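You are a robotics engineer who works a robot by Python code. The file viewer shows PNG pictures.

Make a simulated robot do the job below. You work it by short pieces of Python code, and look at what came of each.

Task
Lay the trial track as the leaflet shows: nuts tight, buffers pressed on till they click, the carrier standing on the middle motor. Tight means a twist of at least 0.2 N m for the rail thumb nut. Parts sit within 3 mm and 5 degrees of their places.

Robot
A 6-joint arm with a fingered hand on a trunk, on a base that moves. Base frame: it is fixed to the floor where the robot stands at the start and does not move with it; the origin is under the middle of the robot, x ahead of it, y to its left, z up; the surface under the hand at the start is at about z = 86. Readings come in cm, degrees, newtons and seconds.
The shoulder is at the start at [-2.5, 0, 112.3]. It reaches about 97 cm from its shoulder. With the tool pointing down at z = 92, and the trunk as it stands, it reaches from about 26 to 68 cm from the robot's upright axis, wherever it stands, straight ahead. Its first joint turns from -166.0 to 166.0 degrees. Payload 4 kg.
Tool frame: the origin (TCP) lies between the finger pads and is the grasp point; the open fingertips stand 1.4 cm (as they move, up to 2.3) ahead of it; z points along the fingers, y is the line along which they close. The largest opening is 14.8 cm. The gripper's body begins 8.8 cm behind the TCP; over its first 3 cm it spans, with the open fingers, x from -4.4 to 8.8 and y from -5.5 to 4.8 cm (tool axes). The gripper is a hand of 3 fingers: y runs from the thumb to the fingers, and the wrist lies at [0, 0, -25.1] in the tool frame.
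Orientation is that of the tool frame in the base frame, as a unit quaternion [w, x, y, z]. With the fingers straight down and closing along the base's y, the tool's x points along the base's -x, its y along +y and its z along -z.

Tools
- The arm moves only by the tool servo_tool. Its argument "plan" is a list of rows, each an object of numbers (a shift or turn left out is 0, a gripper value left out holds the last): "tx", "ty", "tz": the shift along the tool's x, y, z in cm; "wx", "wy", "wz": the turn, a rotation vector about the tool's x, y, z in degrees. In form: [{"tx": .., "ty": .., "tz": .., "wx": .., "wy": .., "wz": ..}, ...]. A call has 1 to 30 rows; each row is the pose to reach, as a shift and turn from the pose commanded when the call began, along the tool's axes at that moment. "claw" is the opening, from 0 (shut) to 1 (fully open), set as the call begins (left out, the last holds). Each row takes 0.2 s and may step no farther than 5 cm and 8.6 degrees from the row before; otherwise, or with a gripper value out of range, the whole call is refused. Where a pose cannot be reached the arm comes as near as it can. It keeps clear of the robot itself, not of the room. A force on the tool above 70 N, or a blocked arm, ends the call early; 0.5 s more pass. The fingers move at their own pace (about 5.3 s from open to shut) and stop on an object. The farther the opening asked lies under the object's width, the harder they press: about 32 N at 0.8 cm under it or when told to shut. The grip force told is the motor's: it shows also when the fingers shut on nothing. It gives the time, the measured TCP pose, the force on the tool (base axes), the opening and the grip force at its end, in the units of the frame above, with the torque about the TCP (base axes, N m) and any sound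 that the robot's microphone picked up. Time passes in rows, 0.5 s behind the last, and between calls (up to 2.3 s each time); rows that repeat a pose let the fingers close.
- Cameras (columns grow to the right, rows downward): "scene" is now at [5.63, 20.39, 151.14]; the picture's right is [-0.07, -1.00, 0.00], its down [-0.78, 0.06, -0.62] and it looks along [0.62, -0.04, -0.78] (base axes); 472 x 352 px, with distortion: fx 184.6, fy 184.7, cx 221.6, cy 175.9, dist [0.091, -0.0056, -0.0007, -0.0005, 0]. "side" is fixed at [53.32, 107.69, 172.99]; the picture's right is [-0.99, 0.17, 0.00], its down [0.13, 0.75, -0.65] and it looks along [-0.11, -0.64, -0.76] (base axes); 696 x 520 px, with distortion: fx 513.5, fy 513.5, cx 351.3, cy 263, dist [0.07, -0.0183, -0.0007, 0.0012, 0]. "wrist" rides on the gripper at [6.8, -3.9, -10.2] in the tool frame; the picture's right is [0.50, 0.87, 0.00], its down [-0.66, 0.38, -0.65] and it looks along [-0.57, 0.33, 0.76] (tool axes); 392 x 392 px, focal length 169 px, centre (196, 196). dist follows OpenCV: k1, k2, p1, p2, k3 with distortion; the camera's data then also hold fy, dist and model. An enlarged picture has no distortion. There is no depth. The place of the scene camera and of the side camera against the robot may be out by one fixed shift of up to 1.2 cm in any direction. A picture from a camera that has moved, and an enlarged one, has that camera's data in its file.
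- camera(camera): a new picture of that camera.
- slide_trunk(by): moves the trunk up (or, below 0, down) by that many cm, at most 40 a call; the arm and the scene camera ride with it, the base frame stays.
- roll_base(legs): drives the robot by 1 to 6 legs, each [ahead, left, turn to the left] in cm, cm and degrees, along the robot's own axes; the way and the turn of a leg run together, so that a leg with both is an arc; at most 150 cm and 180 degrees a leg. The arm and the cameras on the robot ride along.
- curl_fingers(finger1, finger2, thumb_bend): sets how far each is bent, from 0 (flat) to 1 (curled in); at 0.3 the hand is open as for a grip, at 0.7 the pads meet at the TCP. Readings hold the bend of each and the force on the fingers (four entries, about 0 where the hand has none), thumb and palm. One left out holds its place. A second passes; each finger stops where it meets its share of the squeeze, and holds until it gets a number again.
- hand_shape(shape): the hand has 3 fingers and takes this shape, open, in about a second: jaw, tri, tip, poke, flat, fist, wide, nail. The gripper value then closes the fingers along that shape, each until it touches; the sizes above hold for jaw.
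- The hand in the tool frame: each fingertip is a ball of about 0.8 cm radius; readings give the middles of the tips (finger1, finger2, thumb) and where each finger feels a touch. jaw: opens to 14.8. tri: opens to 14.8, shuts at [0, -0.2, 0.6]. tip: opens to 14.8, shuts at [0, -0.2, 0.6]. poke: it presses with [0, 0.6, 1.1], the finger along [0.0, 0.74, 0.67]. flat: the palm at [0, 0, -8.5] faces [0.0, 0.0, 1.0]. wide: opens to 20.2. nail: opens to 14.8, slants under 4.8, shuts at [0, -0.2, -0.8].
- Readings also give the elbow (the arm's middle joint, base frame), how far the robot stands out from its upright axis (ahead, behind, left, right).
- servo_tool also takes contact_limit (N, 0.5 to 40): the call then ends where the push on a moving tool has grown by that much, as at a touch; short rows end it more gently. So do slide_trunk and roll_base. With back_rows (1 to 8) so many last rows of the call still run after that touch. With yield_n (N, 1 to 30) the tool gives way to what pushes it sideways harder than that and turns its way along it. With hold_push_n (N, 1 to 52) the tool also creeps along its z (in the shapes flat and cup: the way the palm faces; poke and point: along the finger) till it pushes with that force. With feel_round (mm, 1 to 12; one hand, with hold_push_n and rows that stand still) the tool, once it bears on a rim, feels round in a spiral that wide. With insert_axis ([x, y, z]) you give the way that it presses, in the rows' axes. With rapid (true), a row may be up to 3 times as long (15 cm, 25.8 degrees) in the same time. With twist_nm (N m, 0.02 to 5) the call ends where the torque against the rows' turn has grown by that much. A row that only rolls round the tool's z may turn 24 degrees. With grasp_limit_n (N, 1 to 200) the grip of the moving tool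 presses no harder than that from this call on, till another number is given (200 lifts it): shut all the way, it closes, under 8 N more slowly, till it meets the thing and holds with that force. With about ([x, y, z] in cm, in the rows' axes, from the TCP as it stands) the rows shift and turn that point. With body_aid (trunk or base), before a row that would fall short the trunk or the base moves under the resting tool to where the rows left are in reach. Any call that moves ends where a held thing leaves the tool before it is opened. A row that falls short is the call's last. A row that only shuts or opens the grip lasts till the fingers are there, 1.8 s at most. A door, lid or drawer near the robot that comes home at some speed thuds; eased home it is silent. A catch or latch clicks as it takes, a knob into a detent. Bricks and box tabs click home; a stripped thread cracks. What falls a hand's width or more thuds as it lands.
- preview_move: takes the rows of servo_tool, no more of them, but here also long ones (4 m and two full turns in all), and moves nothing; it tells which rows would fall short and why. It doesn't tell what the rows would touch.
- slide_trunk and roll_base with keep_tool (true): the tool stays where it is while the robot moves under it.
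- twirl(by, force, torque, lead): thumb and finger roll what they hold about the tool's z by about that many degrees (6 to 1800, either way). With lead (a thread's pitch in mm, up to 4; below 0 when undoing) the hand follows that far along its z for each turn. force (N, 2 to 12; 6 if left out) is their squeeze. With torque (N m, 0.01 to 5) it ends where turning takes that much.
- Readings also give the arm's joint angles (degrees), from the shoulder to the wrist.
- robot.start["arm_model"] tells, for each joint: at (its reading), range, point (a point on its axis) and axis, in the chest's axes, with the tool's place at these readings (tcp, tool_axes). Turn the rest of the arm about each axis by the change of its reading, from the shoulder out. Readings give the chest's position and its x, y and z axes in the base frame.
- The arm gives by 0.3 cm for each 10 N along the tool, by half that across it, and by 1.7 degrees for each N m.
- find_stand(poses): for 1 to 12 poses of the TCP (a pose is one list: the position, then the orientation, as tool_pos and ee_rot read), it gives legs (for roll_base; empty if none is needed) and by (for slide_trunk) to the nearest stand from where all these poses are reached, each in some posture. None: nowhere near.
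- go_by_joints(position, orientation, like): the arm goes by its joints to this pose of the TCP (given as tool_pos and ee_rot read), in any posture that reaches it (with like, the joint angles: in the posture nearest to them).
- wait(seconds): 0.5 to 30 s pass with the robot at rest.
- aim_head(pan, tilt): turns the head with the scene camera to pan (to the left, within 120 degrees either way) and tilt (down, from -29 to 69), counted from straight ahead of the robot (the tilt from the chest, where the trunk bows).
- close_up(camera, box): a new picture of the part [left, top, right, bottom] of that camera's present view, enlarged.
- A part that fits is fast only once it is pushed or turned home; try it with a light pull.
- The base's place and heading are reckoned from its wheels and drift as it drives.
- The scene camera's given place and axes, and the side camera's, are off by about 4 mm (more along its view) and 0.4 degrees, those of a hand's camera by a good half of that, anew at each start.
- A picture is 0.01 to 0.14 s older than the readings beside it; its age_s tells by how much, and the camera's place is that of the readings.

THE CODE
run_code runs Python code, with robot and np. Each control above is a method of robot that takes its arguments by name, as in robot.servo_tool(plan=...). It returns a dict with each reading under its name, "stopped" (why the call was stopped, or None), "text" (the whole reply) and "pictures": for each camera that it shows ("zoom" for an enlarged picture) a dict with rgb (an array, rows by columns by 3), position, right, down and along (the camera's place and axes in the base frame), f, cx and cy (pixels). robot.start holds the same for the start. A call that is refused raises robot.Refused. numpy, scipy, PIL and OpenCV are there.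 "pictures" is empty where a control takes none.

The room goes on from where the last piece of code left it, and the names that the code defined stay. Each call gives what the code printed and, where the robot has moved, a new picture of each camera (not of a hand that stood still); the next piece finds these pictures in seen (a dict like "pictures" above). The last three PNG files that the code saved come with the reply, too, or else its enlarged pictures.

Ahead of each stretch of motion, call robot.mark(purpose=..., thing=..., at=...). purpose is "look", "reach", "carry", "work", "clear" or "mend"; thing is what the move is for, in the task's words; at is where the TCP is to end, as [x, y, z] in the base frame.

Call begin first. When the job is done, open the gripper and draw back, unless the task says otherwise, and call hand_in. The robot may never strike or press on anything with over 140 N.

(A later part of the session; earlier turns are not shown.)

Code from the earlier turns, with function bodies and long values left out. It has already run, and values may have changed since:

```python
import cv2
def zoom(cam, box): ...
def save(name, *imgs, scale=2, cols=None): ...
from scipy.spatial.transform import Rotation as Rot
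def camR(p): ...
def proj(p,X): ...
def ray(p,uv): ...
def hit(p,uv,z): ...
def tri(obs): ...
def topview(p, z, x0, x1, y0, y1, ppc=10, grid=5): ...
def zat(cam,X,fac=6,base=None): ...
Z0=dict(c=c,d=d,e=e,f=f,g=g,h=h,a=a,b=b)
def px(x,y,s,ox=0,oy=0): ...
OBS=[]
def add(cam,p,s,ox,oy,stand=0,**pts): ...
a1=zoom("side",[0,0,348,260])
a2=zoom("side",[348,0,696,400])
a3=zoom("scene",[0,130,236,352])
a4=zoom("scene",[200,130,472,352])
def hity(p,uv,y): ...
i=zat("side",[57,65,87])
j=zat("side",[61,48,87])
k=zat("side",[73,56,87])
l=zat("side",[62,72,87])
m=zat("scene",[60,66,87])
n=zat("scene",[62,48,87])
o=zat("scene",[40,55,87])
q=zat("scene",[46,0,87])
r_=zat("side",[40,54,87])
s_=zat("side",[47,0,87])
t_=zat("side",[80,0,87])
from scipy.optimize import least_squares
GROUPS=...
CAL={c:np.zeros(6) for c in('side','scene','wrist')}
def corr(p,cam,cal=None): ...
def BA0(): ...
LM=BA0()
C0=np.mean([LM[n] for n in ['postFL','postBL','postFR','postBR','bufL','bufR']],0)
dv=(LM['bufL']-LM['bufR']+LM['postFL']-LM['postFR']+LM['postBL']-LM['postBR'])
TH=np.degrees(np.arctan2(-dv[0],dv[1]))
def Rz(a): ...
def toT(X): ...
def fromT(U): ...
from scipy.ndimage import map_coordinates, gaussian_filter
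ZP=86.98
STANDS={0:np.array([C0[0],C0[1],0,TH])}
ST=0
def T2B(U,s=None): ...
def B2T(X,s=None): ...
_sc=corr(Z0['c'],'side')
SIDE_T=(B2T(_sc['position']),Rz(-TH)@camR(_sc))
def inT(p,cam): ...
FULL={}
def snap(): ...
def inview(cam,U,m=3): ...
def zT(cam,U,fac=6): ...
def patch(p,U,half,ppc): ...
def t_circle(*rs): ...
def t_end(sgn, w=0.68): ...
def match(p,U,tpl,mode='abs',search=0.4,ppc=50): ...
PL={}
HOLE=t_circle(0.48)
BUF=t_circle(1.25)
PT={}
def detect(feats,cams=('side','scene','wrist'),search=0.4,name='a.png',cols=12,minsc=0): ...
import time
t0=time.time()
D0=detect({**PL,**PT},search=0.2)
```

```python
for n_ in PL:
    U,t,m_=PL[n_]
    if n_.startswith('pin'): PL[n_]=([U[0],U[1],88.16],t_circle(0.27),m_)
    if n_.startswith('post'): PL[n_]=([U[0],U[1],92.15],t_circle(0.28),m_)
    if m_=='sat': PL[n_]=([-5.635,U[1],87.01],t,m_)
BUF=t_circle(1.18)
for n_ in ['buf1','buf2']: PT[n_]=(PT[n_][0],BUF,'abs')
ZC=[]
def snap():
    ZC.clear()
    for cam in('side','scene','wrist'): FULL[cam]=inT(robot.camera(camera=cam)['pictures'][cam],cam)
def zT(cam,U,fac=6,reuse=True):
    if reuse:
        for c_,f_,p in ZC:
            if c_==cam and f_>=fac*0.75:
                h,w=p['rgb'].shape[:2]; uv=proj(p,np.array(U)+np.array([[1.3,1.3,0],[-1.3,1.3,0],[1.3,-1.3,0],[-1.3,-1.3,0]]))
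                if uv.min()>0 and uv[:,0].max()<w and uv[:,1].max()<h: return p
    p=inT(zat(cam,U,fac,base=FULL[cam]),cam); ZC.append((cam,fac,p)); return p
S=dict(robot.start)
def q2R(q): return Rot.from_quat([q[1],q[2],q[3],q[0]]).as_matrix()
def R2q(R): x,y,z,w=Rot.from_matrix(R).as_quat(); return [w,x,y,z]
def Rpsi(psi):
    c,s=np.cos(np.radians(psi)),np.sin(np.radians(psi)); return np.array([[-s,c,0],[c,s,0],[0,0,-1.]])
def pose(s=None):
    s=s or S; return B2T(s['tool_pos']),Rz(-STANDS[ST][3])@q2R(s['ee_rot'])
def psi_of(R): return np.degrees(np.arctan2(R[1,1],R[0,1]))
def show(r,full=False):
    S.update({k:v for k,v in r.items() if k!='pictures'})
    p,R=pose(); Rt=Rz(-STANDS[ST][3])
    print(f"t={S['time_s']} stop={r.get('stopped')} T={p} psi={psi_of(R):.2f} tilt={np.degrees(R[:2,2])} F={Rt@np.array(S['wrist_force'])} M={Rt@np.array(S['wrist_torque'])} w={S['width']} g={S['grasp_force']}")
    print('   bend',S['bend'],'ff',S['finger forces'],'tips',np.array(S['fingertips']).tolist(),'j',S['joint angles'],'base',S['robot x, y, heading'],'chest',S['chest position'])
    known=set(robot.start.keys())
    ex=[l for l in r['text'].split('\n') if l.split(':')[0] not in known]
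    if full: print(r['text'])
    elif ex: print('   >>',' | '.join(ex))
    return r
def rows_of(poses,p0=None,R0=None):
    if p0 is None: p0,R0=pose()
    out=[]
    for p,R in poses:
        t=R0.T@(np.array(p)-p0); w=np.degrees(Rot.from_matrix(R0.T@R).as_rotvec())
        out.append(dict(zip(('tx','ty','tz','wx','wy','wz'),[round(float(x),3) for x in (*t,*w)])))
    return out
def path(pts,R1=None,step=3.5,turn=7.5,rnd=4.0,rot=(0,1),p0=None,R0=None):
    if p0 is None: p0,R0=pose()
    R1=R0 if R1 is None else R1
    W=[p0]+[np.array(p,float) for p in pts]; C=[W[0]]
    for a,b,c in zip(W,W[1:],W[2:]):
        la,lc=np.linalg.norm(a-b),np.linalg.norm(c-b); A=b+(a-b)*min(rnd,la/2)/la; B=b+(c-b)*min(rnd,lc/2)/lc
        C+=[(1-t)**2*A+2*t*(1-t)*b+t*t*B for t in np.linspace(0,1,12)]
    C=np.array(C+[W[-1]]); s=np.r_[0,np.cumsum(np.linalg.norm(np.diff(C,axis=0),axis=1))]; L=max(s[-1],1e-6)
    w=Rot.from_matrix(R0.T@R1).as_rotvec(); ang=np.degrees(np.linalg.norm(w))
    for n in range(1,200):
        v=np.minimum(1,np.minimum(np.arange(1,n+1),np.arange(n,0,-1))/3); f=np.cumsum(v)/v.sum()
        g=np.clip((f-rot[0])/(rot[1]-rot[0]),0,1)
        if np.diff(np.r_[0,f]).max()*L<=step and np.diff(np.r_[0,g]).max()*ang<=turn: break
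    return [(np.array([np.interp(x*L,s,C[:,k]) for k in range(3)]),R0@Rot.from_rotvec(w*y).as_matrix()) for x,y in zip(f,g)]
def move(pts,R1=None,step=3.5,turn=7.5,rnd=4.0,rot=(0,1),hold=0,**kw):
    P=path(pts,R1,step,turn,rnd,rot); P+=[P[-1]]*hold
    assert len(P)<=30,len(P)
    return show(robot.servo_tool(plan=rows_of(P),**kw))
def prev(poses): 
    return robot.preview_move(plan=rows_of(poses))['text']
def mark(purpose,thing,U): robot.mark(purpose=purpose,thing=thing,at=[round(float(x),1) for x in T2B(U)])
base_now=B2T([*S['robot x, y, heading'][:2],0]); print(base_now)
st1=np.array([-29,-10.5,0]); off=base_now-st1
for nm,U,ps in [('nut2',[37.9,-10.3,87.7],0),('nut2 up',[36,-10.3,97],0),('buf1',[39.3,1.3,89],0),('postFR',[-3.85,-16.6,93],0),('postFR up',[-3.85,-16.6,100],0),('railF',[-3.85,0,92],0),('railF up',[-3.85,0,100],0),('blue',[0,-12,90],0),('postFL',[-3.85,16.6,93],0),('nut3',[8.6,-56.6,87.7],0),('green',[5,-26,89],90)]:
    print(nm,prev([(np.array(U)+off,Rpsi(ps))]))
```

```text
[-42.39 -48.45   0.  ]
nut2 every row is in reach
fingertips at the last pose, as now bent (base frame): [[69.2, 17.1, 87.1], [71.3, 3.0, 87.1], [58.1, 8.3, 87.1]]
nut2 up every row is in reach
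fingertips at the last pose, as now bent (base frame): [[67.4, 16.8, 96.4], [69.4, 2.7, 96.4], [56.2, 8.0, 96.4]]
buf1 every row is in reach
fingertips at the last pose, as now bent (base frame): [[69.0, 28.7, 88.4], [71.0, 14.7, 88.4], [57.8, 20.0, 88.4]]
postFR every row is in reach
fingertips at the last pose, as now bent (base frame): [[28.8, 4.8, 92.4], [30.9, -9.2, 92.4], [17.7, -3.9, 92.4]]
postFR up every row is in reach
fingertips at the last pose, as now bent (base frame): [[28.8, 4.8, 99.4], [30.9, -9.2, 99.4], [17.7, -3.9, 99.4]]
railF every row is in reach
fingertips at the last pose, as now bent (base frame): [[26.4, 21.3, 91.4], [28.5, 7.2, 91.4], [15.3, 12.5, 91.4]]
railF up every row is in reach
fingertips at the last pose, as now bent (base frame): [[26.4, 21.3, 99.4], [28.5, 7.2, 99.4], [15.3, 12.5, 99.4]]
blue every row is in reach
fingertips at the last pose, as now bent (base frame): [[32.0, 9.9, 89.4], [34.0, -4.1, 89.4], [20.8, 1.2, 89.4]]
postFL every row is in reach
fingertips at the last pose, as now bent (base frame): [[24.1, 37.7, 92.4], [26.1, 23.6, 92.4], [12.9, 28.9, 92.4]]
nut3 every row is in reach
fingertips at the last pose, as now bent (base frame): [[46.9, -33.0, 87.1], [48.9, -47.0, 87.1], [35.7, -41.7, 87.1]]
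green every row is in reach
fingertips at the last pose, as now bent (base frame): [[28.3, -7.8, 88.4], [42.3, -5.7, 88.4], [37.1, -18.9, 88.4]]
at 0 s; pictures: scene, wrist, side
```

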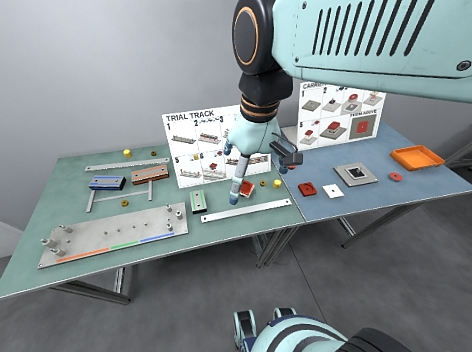

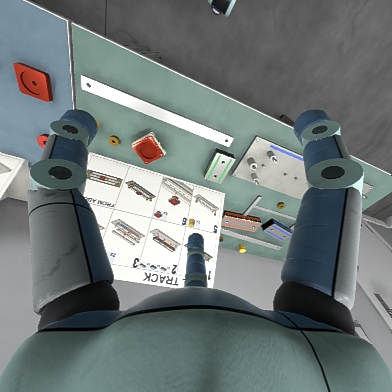

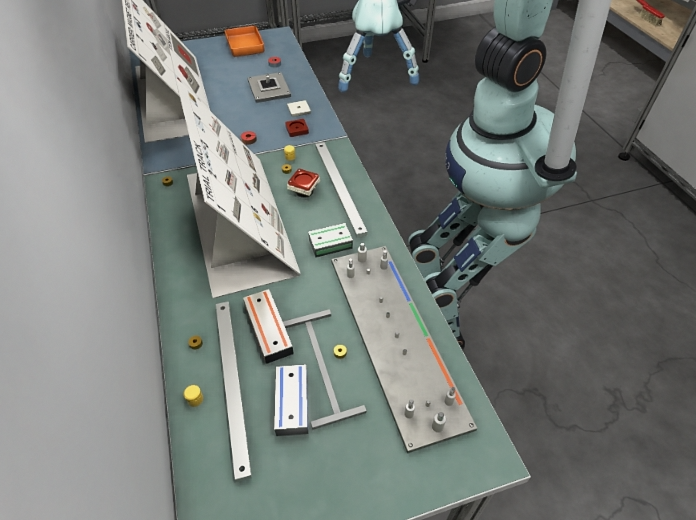

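```python
mark("reach","green (middle) motor",[5.1,-25.7,89.0])
show(robot.curl_fingers(finger1=0.5,finger2=0.5,thumb_bend=0.39))
tb=T2B(st1); d=tb[:2]-np.array(S['robot x, y, heading'][:2]); print(d)
show(robot.roll_base(legs=[[float(d[0]),float(d[1]),0]]),full=True)
snap()
D1=detect({k:v for k,v in {**PL,**PT}.items() if k in('sOL','sGL','sBR','gh1','gh2','bh1','bh2','oh1','oh2','nut1','rA1','rA2')},cams=('scene','wrist'),search=1.2)
print(FULL['side']['raw'][0])
```

```text
t=1.3 stop=None T=[ -8.67 -40.4  119.71] psi=81.75 tilt=[0. 0.] F=[0.01 0.1  0.2 ] M=[ 0.03 -0.03  0.01] w=8.22 g=0.0
   bend [0.49, 0.49, 0.41] ff [0.0, 0.1, 0.0, 0.1, 0.1, 0.1] tips [[4.01, 2.27, 0.74], [-3.98, 2.27, 0.72], [-0.02, -6.61, 0.59]] j [-22.5, -9.2, 0.0, 106.6, -3.1, 75.4, -66.9] base [0.22, -0.4, 0.0] chest [-5.48, -0.03, 112.67]
   >> mean force: [-0.09, 0.24, 0.04]
[ 7.73 39.5 ]
t=5.5 stop=None T=[  4.64  -1.46 119.72] psi=81.64 tilt=[0. 0.] F=[-0.26 -0.37 -0.1 ] M=[-0.01 -0.03 -0.01] w=8.13 g=0.1
   bend [0.5, 0.5, 0.41] ff [0.0, 0.0, 0.1, 0.1, 0.0, 0.0] tips [[3.91, 2.25, 0.63], [-3.83, 2.11, 0.57], [0.05, -6.49, 0.52]] j [-22.5, -9.2, 0.0, 106.6, -3.1, 75.4, -66.9] base [7.79, 40.72, -0.0] chest [2.26, 40.51, 112.65]
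time_s: 5.5
tool_pos: [39.92, 52.93, 119.72]
ee_rot: [0.0, 0.0, 1.0, 0.0]
wrist_force: [-0.2, -0.4, -0.1]
wrist_torque: [-0.01, -0.03, -0.01]
width: 8.13
grasp_force: 0.1
shape: fingers
bend: [0.5, 0.5, 0.41]
finger forces: [0.0, 0.0, 0.1, 0.1, 0.0, 0.0]
fingertips: [[3.91, 2.25, 0.63], [-3.83, 2.11, 0.57], [0.05, -6.49, 0.52]]
joint angles: [-22.5, -9.2, 0.0, 106.6, -3.1, 75.4, -66.9]
elbow: [8.09, 39.66, 149.62]
trunk travel left (down, up): [-27.3, 4.4]
robot x, y, heading: [7.79, 40.72, -0.0]
stands out: [39.3, 28.0, 33.9, 26.0]
chest position: [2.26, 40.51, 112.65]
chest axes: [[0.9909, -0.0009, -0.1346], [0.001, 1.0, 0.0003], [0.1346, -0.0004, 0.9909]]
head pan, tilt: [-4.1, 51.3]
[ 53.32 107.69 172.99]
at 5 s; pictures: scene, wrist, side, a.png
```

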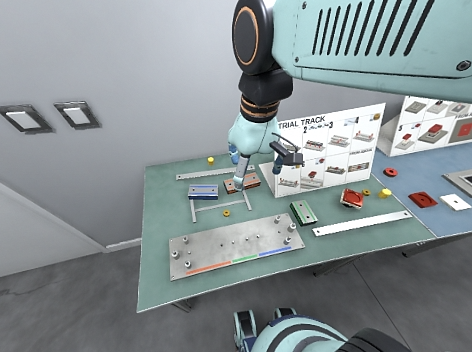

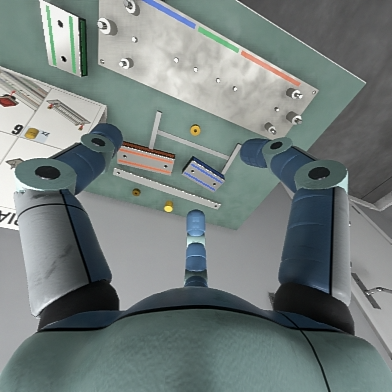

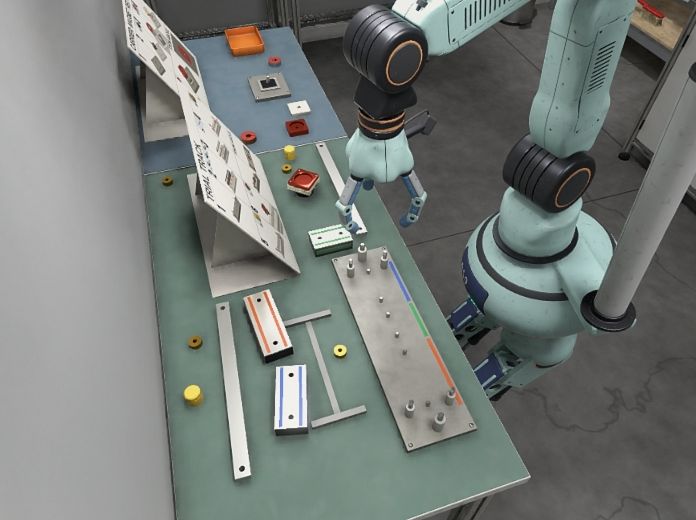

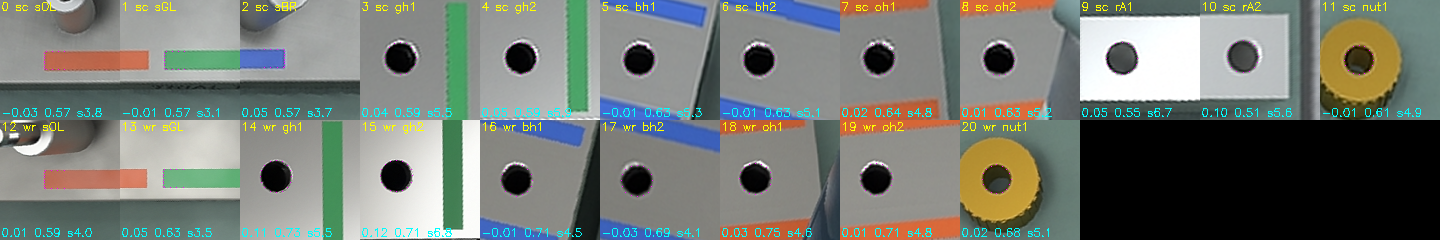

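```python
STANDS[1]=STANDS[0].copy(); STANDS[1][:3]+=Rz(TH)@[0.02,0.62,0]; ST=1
SNAPS=[]   # list of lists of detections of things at rest
bad0={73,76,77,78,83,86,88,89,90,91,92,95,106,111,113,36,37,74,75,112}
SNAPS.append([d for i_,d in enumerate(D0) if i_ not in bad0 and not d['n'].startswith(('pin','post'))])
snap()
D1=detect({**PL,**PT},cams=('side','scene','wrist'),search=0.25)
a=zoom("scene",[270,100,335,150]); b=zoom("scene",[325,95,390,145]); c=zoom("scene",[270,145,335,195]); d=zoom("scene",[315,135,380,185])
save("b.png",a['rgb'],b['rgb'],c['rgb'],d['rgb'],cols=2,scale=2)
wz=inT(zoom("scene",[80,215,160,275]),'scene'); save("c.png",wz['rgb'],scale=2)
```

```text
at 5 s; pictures: a.png, b.png, c.png
```

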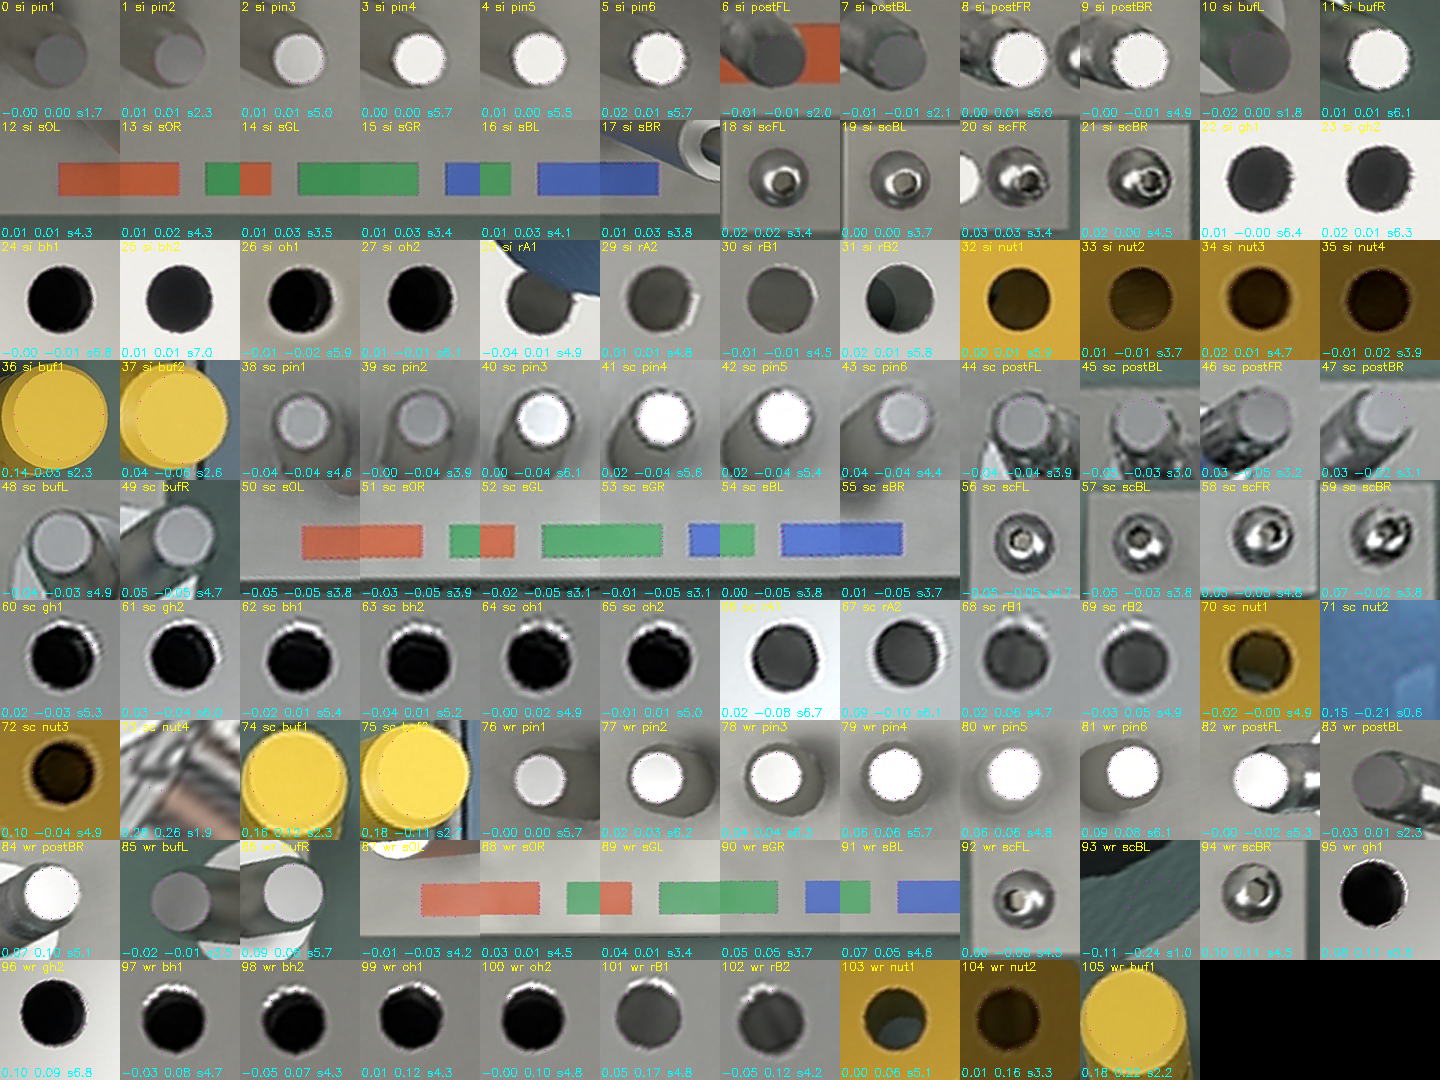

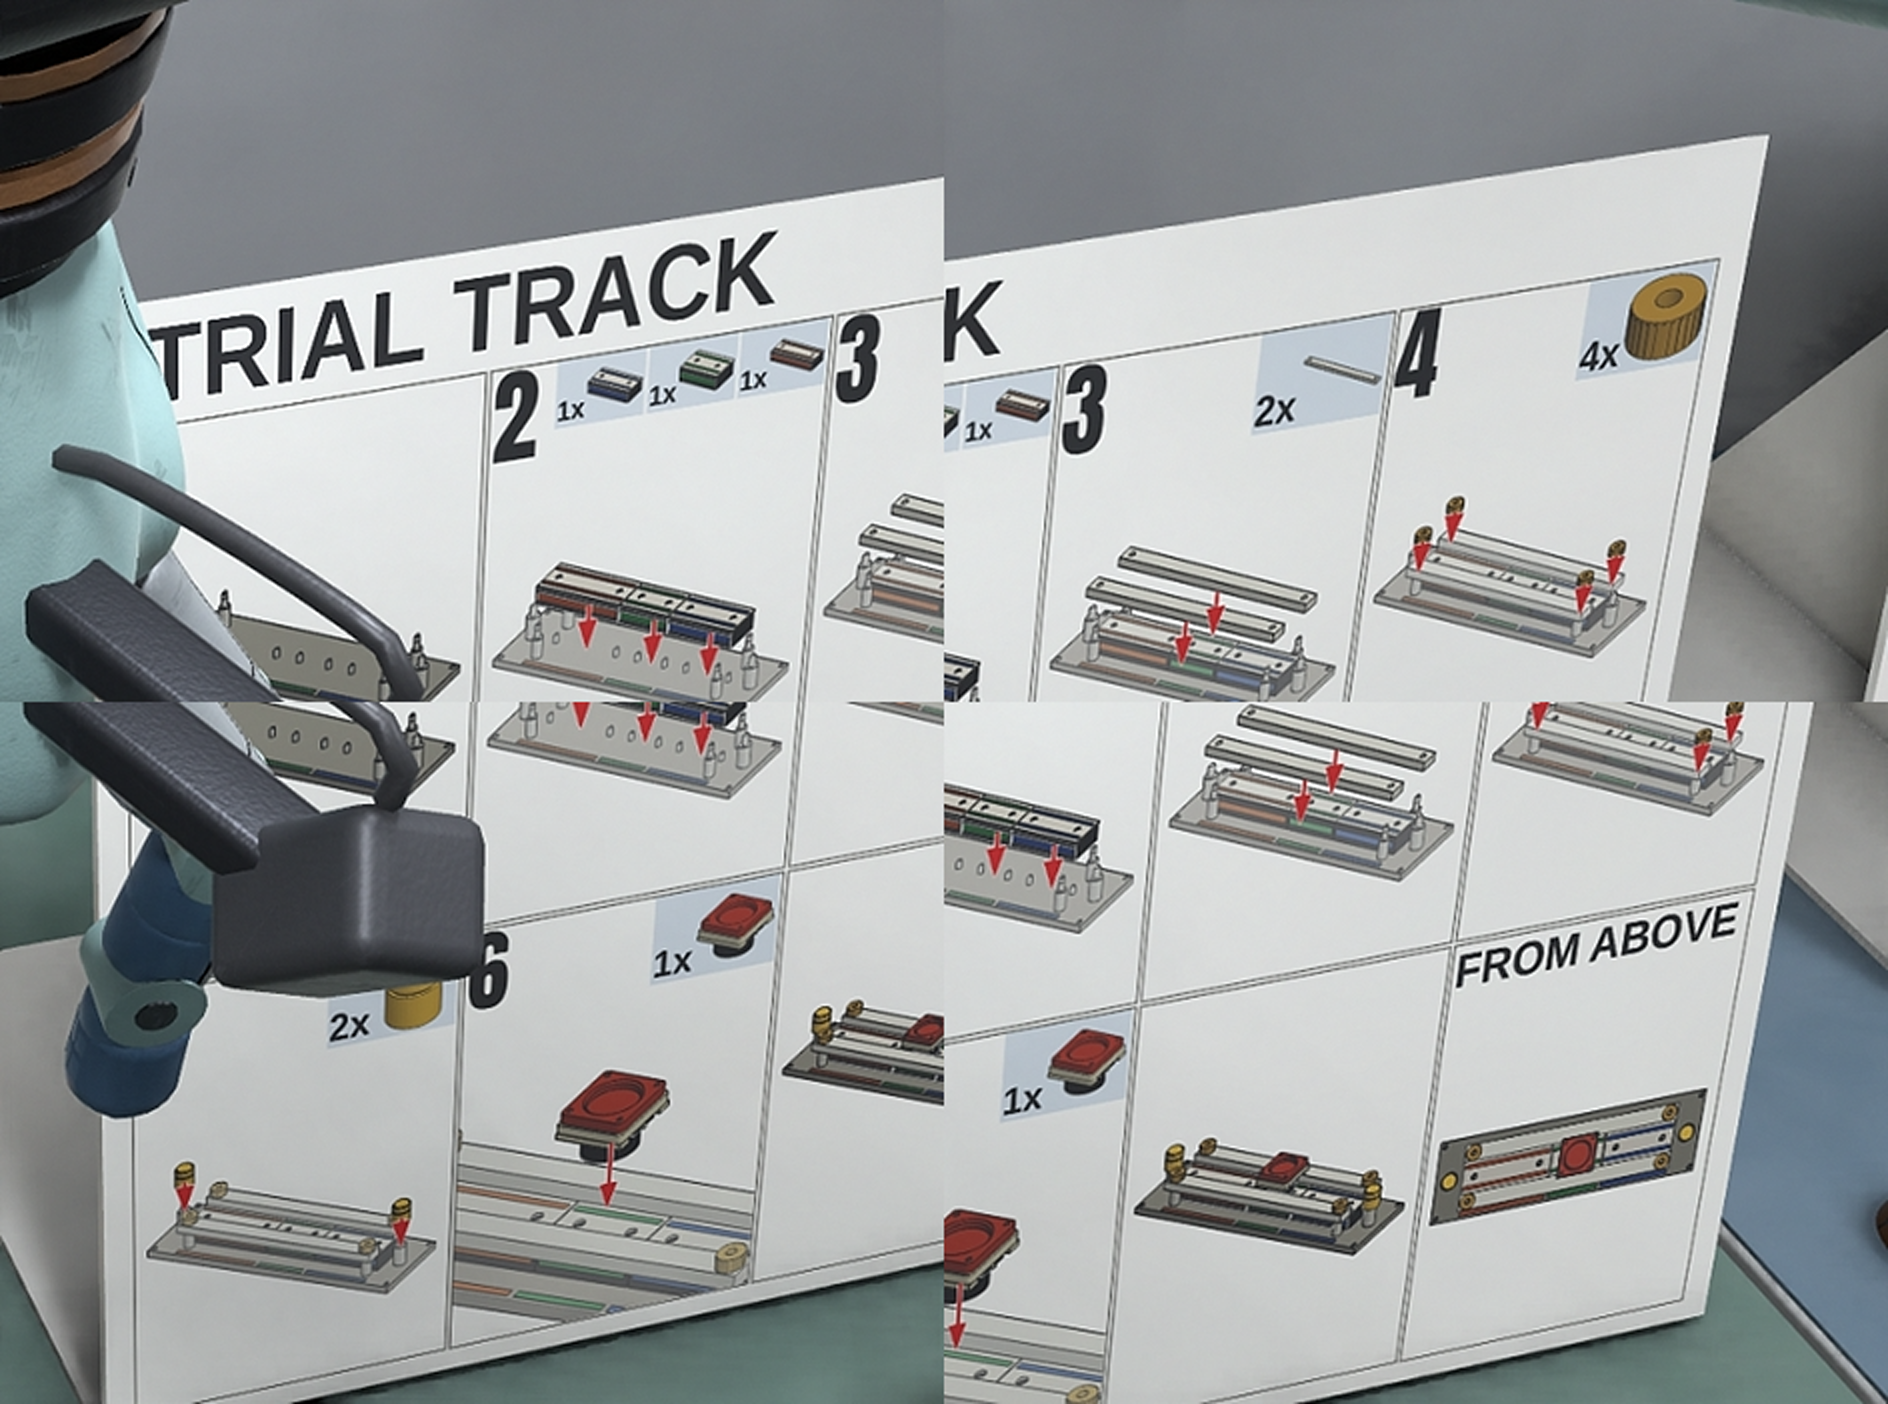

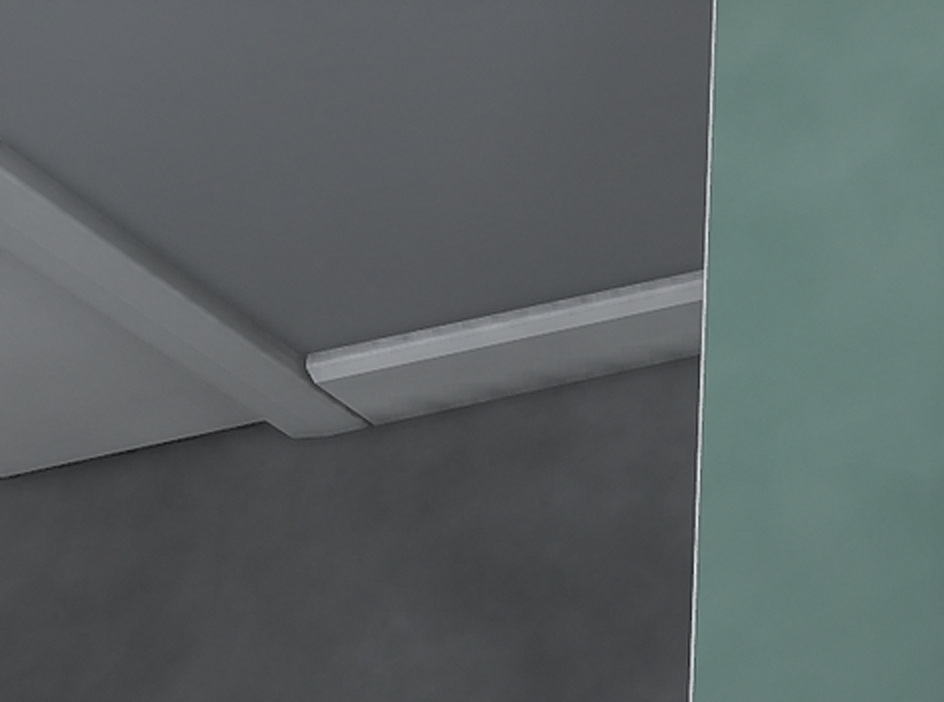

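```python
LF=dict(a=inT(a,'scene'),b=inT(b,'scene'),c=inT(c,'scene'),d=inT(d,'scene'))
print('skirting',hit(wz,px(373,425,2),0),hit(wz,px(698,354,2),0),'door',hit(wz,px(262,424,2),0))
bad1={28,36,37,71,73,74,75,93,105}
SNAPS.append([d for i_,d in enumerate(D1) if i_ not in bad1])
LMT={n:np.array(v[0],float) for n,v in {**PL,**PT}.items()}
SIG={'wrist':(0.03,0.08),'scene':(0.04,0.05),'side':(1e-4,1e-4)}
def BA(free=False,verbose=True):
    global SIDE_T
    O=[(k,d) for k,sn in enumerate(SNAPS) for d in sn]
    cams=['side','scene','wrist']; sts=sorted(set(d['p']['stand'] for k,d in O)); views=sorted(set((k,d['cam']) for k,d in O if d['cam']!='side'))
    names=sorted(set(d['n'] for k,d in O))
    ci=np.array([cams.index(d['cam']) for k,d in O]); si=np.array([sts.index(d['p']['stand']) for k,d in O]); li=np.array([names.index(d['n']) for k,d in O])
    vi=np.array([views.index((k,d['cam'])) if d['cam']!='side' else len(views) for k,d in O])
    Os=np.array([d['p']['raw'][0] if d['cam']!='side' else SIDE_T[0] for k,d in O]); Rs=np.array([d['p']['raw'][1] if d['cam']!='side' else SIDE_T[1] for k,d in O])
    nn=np.array([(d['uv']-[d['p']['cx'],d['p']['cy']])/d['p']['f'] for k,d in O]); X0=np.array([LMT[n] for n in names])
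    sg=np.array([[SIG[c][0]]*3+[SIG[c][1]]*3 for k,c in views]); ns,nv=len(sts),len(views)
    wt=np.array([1/(0.025 if d['n'].startswith('sc') else 0.015) for k,d in O])
    def res(x):
        C=x[:18].reshape(3,6); St=x[18:18+4*ns].reshape(-1,4); V=x[18+4*ns:18+4*ns+6*nv].reshape(-1,6)
        X=x[18+4*ns+6*nv:].reshape(-1,3) if free else X0
        W=np.where((ci==0)[:,None],X[li],np.einsum('nij,nj->ni',Rot.from_euler('z',St[:,3:4],degrees=True).as_matrix()[si],X[li])+St[si,:3])
        E=C[ci]+np.vstack([V,np.zeros(6)])[vi]
        c=np.einsum('nij,ni->nj',Rs,W-Os)-E[:,:3]; c=np.einsum('nij,ni->nj',Rot.from_rotvec(np.radians(E[:,3:])).as_matrix(),c)
        r=((c[:,:2]-nn*c[:,2:])*wt[:,None]).ravel()
        pr=(C/np.array([[.3,.3,.3,.2,.2,.2],[.7,.7,.8,.3,.3,.3],[.15,.15,.25,.15,.15,.15]])).ravel()
        g=list((St[:,2]-St[:,2].mean())/0.03)
        if free:
            for i_,n in enumerate(names): g+=list((X[i_]-X0[i_])/(np.array([0.015,0.015,0.1]) if n in PL else 0.2))
            for G in GROUPS+[['sOL','sOR','sGL','sGR','sBL','sBR']]:
                z=np.array([X[names.index(n),2] for n in G if n in names]); 
                if len(z): g+=list((z-z.mean())/0.005)
        return np.r_[r,pr,(V/sg).ravel(),g]
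    x0=np.r_[np.zeros(6),CAL['scene'],CAL['wrist'],np.ravel([STANDS[s] for s in sts]),np.zeros(6*nv),X0.ravel() if free else []]
    s=least_squares(res,x0,loss='soft_l1',f_scale=2); x=s.x
    SIDE_T=(SIDE_T[0]+SIDE_T[1]@x[:3],SIDE_T[1]@Rot.from_rotvec(np.radians(x[3:6])).as_matrix()); CAL['scene']=x[6:12]; CAL['wrist']=x[12:18]
    for i_,st in enumerate(sts): STANDS[st]=x[18+4*i_:22+4*i_]
    if free:
        for n,X in zip(names,x[18+4*ns+6*nv:].reshape(-1,3)):
            LMT[n]=X
            for Dn in (PL,PT):
                if n in Dn: Dn[n]=(X,)+tuple(Dn[n][1:])
    r=res(x)[:2*len(O)].reshape(-1,2)/wt[:,None]
    if verbose:
        print('rms',round(float(np.sqrt((r**2).mean())),4),[(O[i_][0],O[i_][1]['cam'],O[i_][1]['n'],r[i_]) for i_ in np.where(np.abs(r).max(1)>0.07)[0]])
        print('cal',CAL['scene'],CAL['wrist'],'stand',STANDS[ST]); 
        for v,e in list(zip(views,x[18+4*ns:].ravel()[:6*nv].reshape(-1,6)))[-3:]: print(v,e)
BA(free=True)
print({n:np.round(X,2).tolist() for n,X in LMT.items()})
```

```text
skirting [43.39 82.11  0.  ] [43.43 60.99  0.  ] door [45.11 89.39  0.  ]
rms 0.0046 []
cal [ 0.1  -0.2  -0.83 -0.15 -0.02  0.23] [-0.   -0.01  0.08 -0.01  0.16  0.08] stand [34.98 54.38 -0.01  8.56]
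(0, 'wrist') [ 0.01 -0.02  0.02 -0.05  0.03 -0.01]
(1, 'scene') [-0.01  0.01  0.01 -0.01 -0.01 -0.  ]
(1, 'wrist') [-0.01  0.02 -0.02  0.04  0.01  0.03]
{'pin1': [0.0, 16.0, 88.17], 'pin2': [0.0, 5.0, 88.17], 'pin3': [0.01, 1.0, 88.17], 'pin4': [0.0, -4.0, 88.17], 'pin5': [0.0, -8.0, 88.17], 'pin6': [0.0, -16.0, 88.17], 'postFL': [-3.85, 16.6, 92.16], 'postBL': [3.85, 16.6, 92.16], 'postFR': [-3.85, -16.6, 92.16], 'postBR': [3.85, -16.6, 92.16], 'bufL': [-0.0, 20.19, 91.98], 'bufR': [0.0, -20.2, 91.98], 'sOL': [-5.64, 17.7, 87.0], 'sOR': [-5.64, 3.3, 87.0], 'sGL': [-5.64, 2.7, 87.0], 'sGR': [-5.64, -5.7, 87.0], 'sBL': [-5.64, -6.3, 87.0], 'sBR': [-5.65, -17.7, 87.0], 'scFL': [-5.69, 21.7, 87.01], 'scBL': [5.7, 21.7, 87.01], 'scFR': [-5.69, -21.7, 87.01], 'scBR': [5.71, -21.7, 87.01], 'gh1': [7.59, -27.76, 88.75], 'gh2': [2.59, -27.79, 88.75], 'bh1': [21.91, 3.69, 88.75], 'bh2': [23.82, 11.46, 88.75], 'oh1': [24.17, -14.83, 88.75], 'oh2': [23.17, -3.88, 88.75], 'rA1': [-2.6, -29.27, 87.15], 'rA2': [-2.58, -62.47, 87.15], 'rB1': [31.55, -16.4, 87.15], 'rB2': [33.43, 16.74, 87.15], 'nut1': [11.57, 0.48, 86.99], 'nut2': [37.9, -10.34, 86.99], 'nut3': [8.55, -56.68, 86.99], 'nut4': [38.65, -61.04, 86.99], 'buf1': [39.28, 1.28, 88.75], 'buf2': [6.33, -62.04, 88.75]}
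at 5 s; pictures: none, as the robot has not moved
```

```python
snap()
p,R=pose(); print(p,psi_of(R))
def planeview(pic,O,ex,ey,x0,x1,y0,y1,ppc=40,grid=1):
    xs=x0+(np.arange(int((x1-x0)*ppc))+0.5)/ppc; ys=y0+(np.arange(int((y1-y0)*ppc))+0.5)/ppc
    X,Y=np.meshgrid(xs,ys); P=np.array(O)+X.ravel()[:,None]*np.array(ex)+Y.ravel()[:,None]*np.array(ey)
    uv=proj(pic,P).reshape(X.shape+(2,)).astype(np.float32)
    im=cv2.remap(np.ascontiguousarray(pic['rgb']),uv[...,0],uv[...,1],cv2.INTER_CUBIC)
    if grid:
        ov=im.copy()
        for x in np.arange(np.ceil(x0/grid)*grid,x1,grid): c=int((x-x0)*ppc); cv2.line(ov,(c,0),(c,im.shape[0]),(255,0,255),1)
        for y in np.arange(np.ceil(y0/grid)*grid,y1,grid): c=int((y-y0)*ppc); cv2.line(ov,(0,c),(im.shape[1],c),(255,0,255),1)
        im=cv2.addWeighted(im,0.75,ov,0.25,0)
        for x in np.arange(np.ceil(x0/grid)*grid,x1,grid): cv2.putText(im,f"{x:g}",(int((x-x0)*ppc)+1,11),0,0.4,(255,255,0),1)
        for y in np.arange(np.ceil(y0/grid)*grid,y1,grid): cv2.putText(im,f"{y:g}",(1,int((y-y0)*ppc)-1),0,0.4,(255,255,0),1)
    return im
z1=zT('side',p+R@[0,0,-4],4.5); z2=zT('scene',p+R@[0,0,-4],4.5)
e1=R@[0.866,0.5,0]; n1=R@[0.5,-0.866,0]; et=R@[0,-1,0]; nt=R@[1,0,0]
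save("a.png",planeview(FULL['wrist'],p+n1*0.9,e1,R[:,2],0,10,-10,2),planeview(FULL['wrist'],p+nt*0.9,et,R[:,2],0,10,-10,2),planeview(z1,p,e1,R[:,2],0,10,-10,2),scale=1.3)
def dots(pic,Ps,r=None):
    im=np.ascontiguousarray(pic['rgb']).copy()
    for P in Ps:
        u,v=proj(pic,P)[0]; rr=2 if r is None else int(r*pic['f']/((np.array(P)-pic['position'])@pic['along']))
        cv2.circle(im,(int(round(u)),int(round(v))),rr,(255,0,255),1)
    return im
tips=p+np.array(S['fingertips'])@R.T
save("b.png",dots(z1,tips,0.8),dots(z2,tips,0.8),scale=1.3)
```

```text
[  4.67  -2.16 119.73] 81.44135990666301
at 5 s; pictures: a.png, b.png
```

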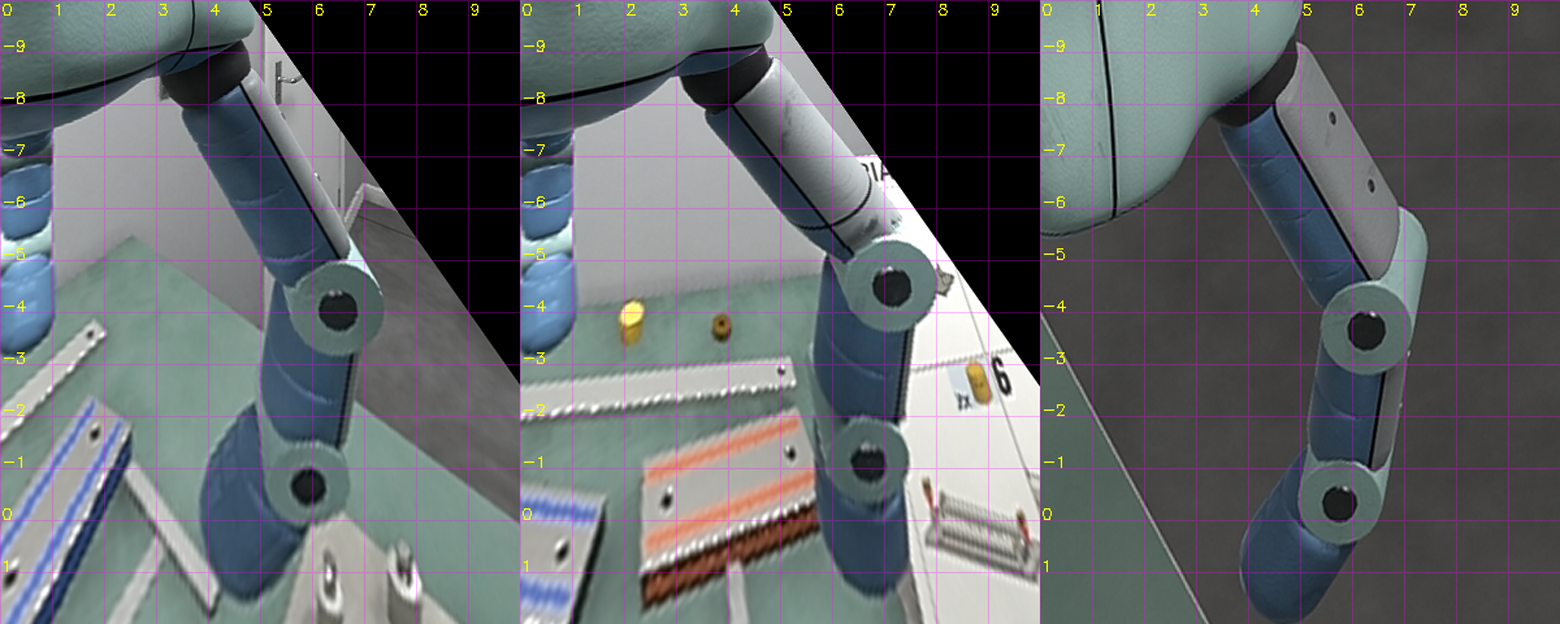

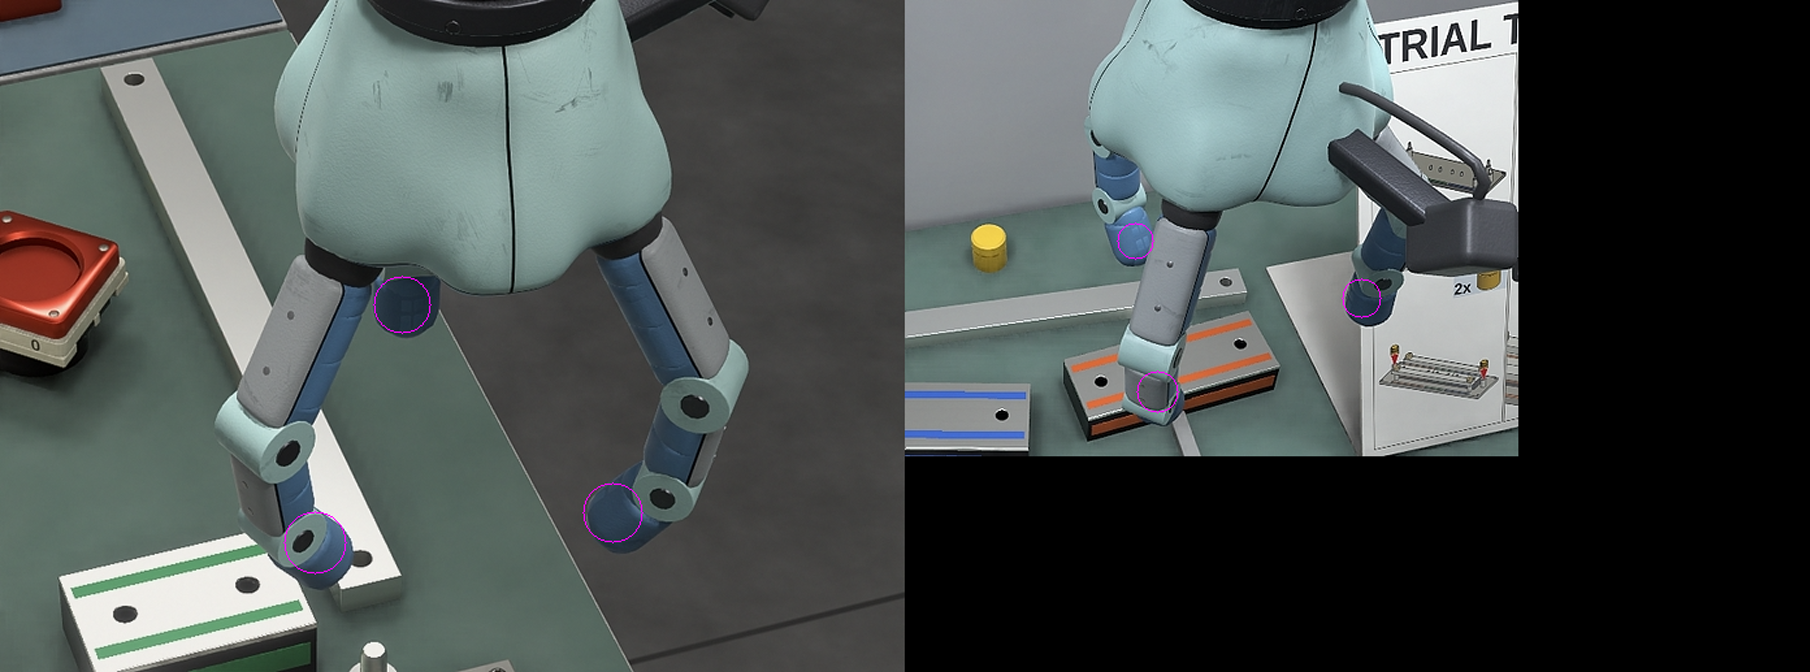

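```python
mark("reach","green (middle) motor",[5.08,-25.78,88.3])
move([[5.08,-25.78,101],[5.08,-25.78,94.5]],Rpsi(90.35),rnd=8,rot=(0,0.8))
snap()
def sub(*ks): return {k:v for k,v in {**PL,**PT}.items() if k in ks}
D=detect({**PL,**sub('gh1','gh2','rA1','oh1','oh2','nut1','bh1','bh2')},cams=('wrist',),search=0.3,minsc=1.6)
```

```text
t=8.4 stop=None T=[  5.02 -25.73  94.37] psi=90.39 tilt=[-0.01 -0.11] F=[-0.29  0.75 -0.6 ] M=[-0.03 -0.02  0.  ] w=8.12 g=0.0
   bend [0.5, 0.5, 0.41] ff [0.0, 0.0, 0.0, 0.0, 0.0, 0.0] tips [[3.91, 2.25, 0.63], [-3.83, 2.11, 0.57], [0.05, -6.49, 0.52]] j [16.1, 14.1, 0.0, 123.9, 3.6, 34.5, -117.9] base [7.8, 40.75, -0.0] chest [2.29, 40.56, 112.65]
   >> joints allow a turn about the tool's z of: [290.0, -50.0]
at 8 s; pictures: scene, wrist, side, a.png
```

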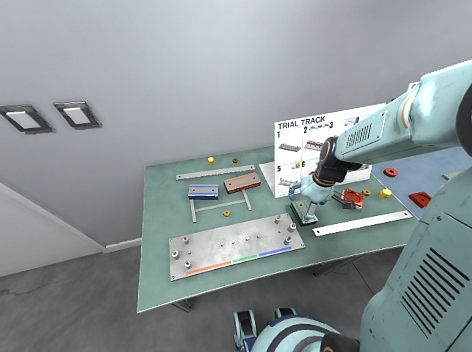

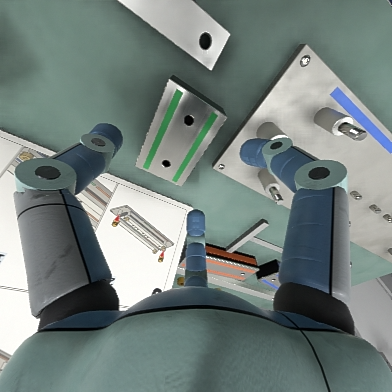

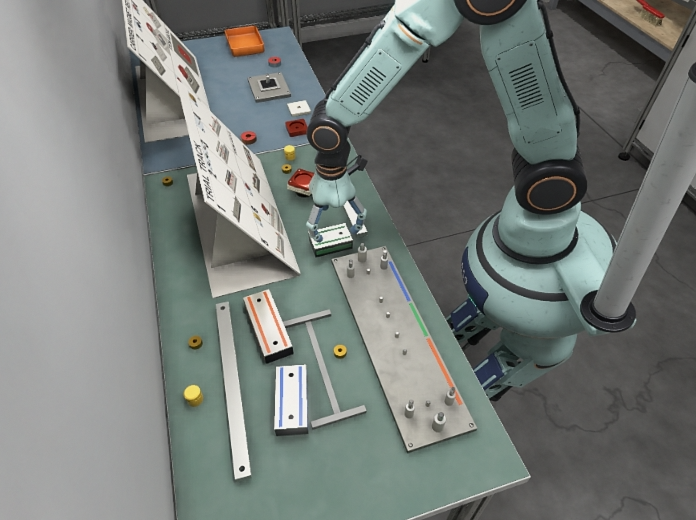

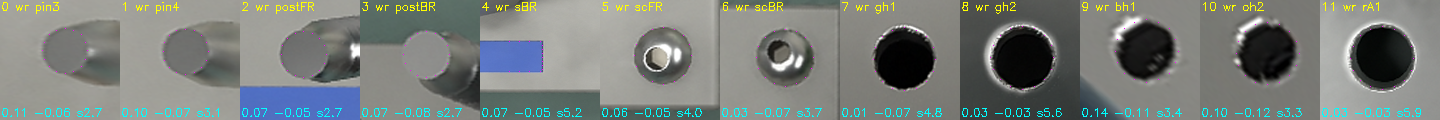

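```python
SNAPS.append([d for d in D if d['n'] not in('bh1','oh2')])
move([[5.08,-25.78,88.35]],Rpsi(90.35),contact_limit=6)
if not S['stopped']:
    show(robot.curl_fingers(finger1=0.64,finger2=0.64,thumb_bend=0.5))
snap()
D=detect(sub('gh1','gh2','rA1','sBR','scFR'),search=0.8,minsc=1.6)
```

```text
t=10.8 stop=stopped in row 2: the force on the tool changed by as much as was asked; the commanded pose now lies on the row's line, as far along as the tool got T=[  4.9  -25.72  90.24] psi=90.16 tilt=[ 0.1  -0.24] F=[-0.19  0.74  1.1 ] M=[-0.08 -0.01  0.01] w=8.85 g=0.6
   bend [0.5, 0.5, 0.37] ff [0.0, 0.0, 0.1, 0.0, 0.8, 0.1] tips [[3.91, 2.25, 0.63], [-3.83, 2.11, 0.57], [-0.01, -7.29, 0.61]] j [15.8, 19.3, 0.0, 125.1, 4.0, 28.0, -118.1] base [7.8, 40.75, -0.0] chest [2.18, 40.55, 112.66]
   >> touch: [-, -, [0.06, -7.35, 1.27]] | joints allow a turn about the tool's z of: [290.0, -50.0] | stopped in row 2: the force on the tool changed by as much as was asked; the commanded pose now lies on the row's line, as far along as the tool got
at 11 s; pictures: scene, wrist, side, a.png
```

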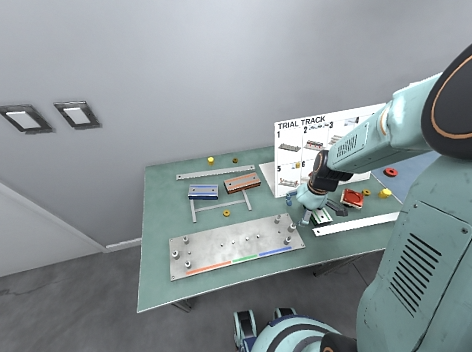

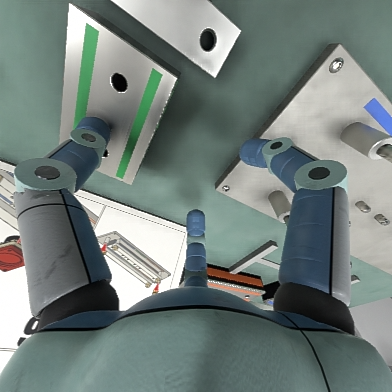

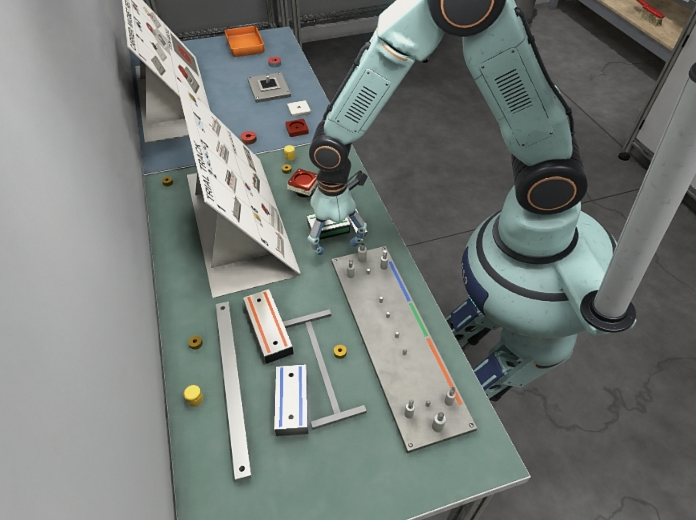

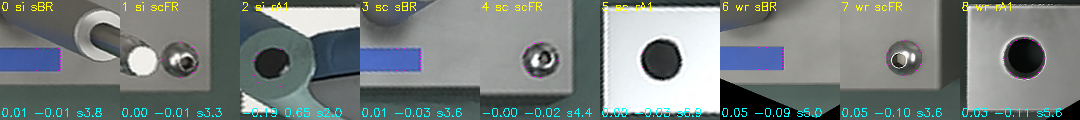

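```python
z1=zT('side',[5,-28,88],5,reuse=False); z2=zT('scene',[5,-28,88],6,reuse=False); z3=inT(zoom('wrist',[30,0,230,200]),'wrist')
save("a.png",z1['rgb'],cv2.resize(z2['rgb'],None,fx=1.47,fy=1.47),scale=1.3)
save("b.png",cv2.resize(z3['rgb'],(640,640)),topview(z3,88.75,-3,13,-39,-23,ppc=40,grid=1),scale=1.2)
```

```text
at 11 s; pictures: a.png, b.png
```

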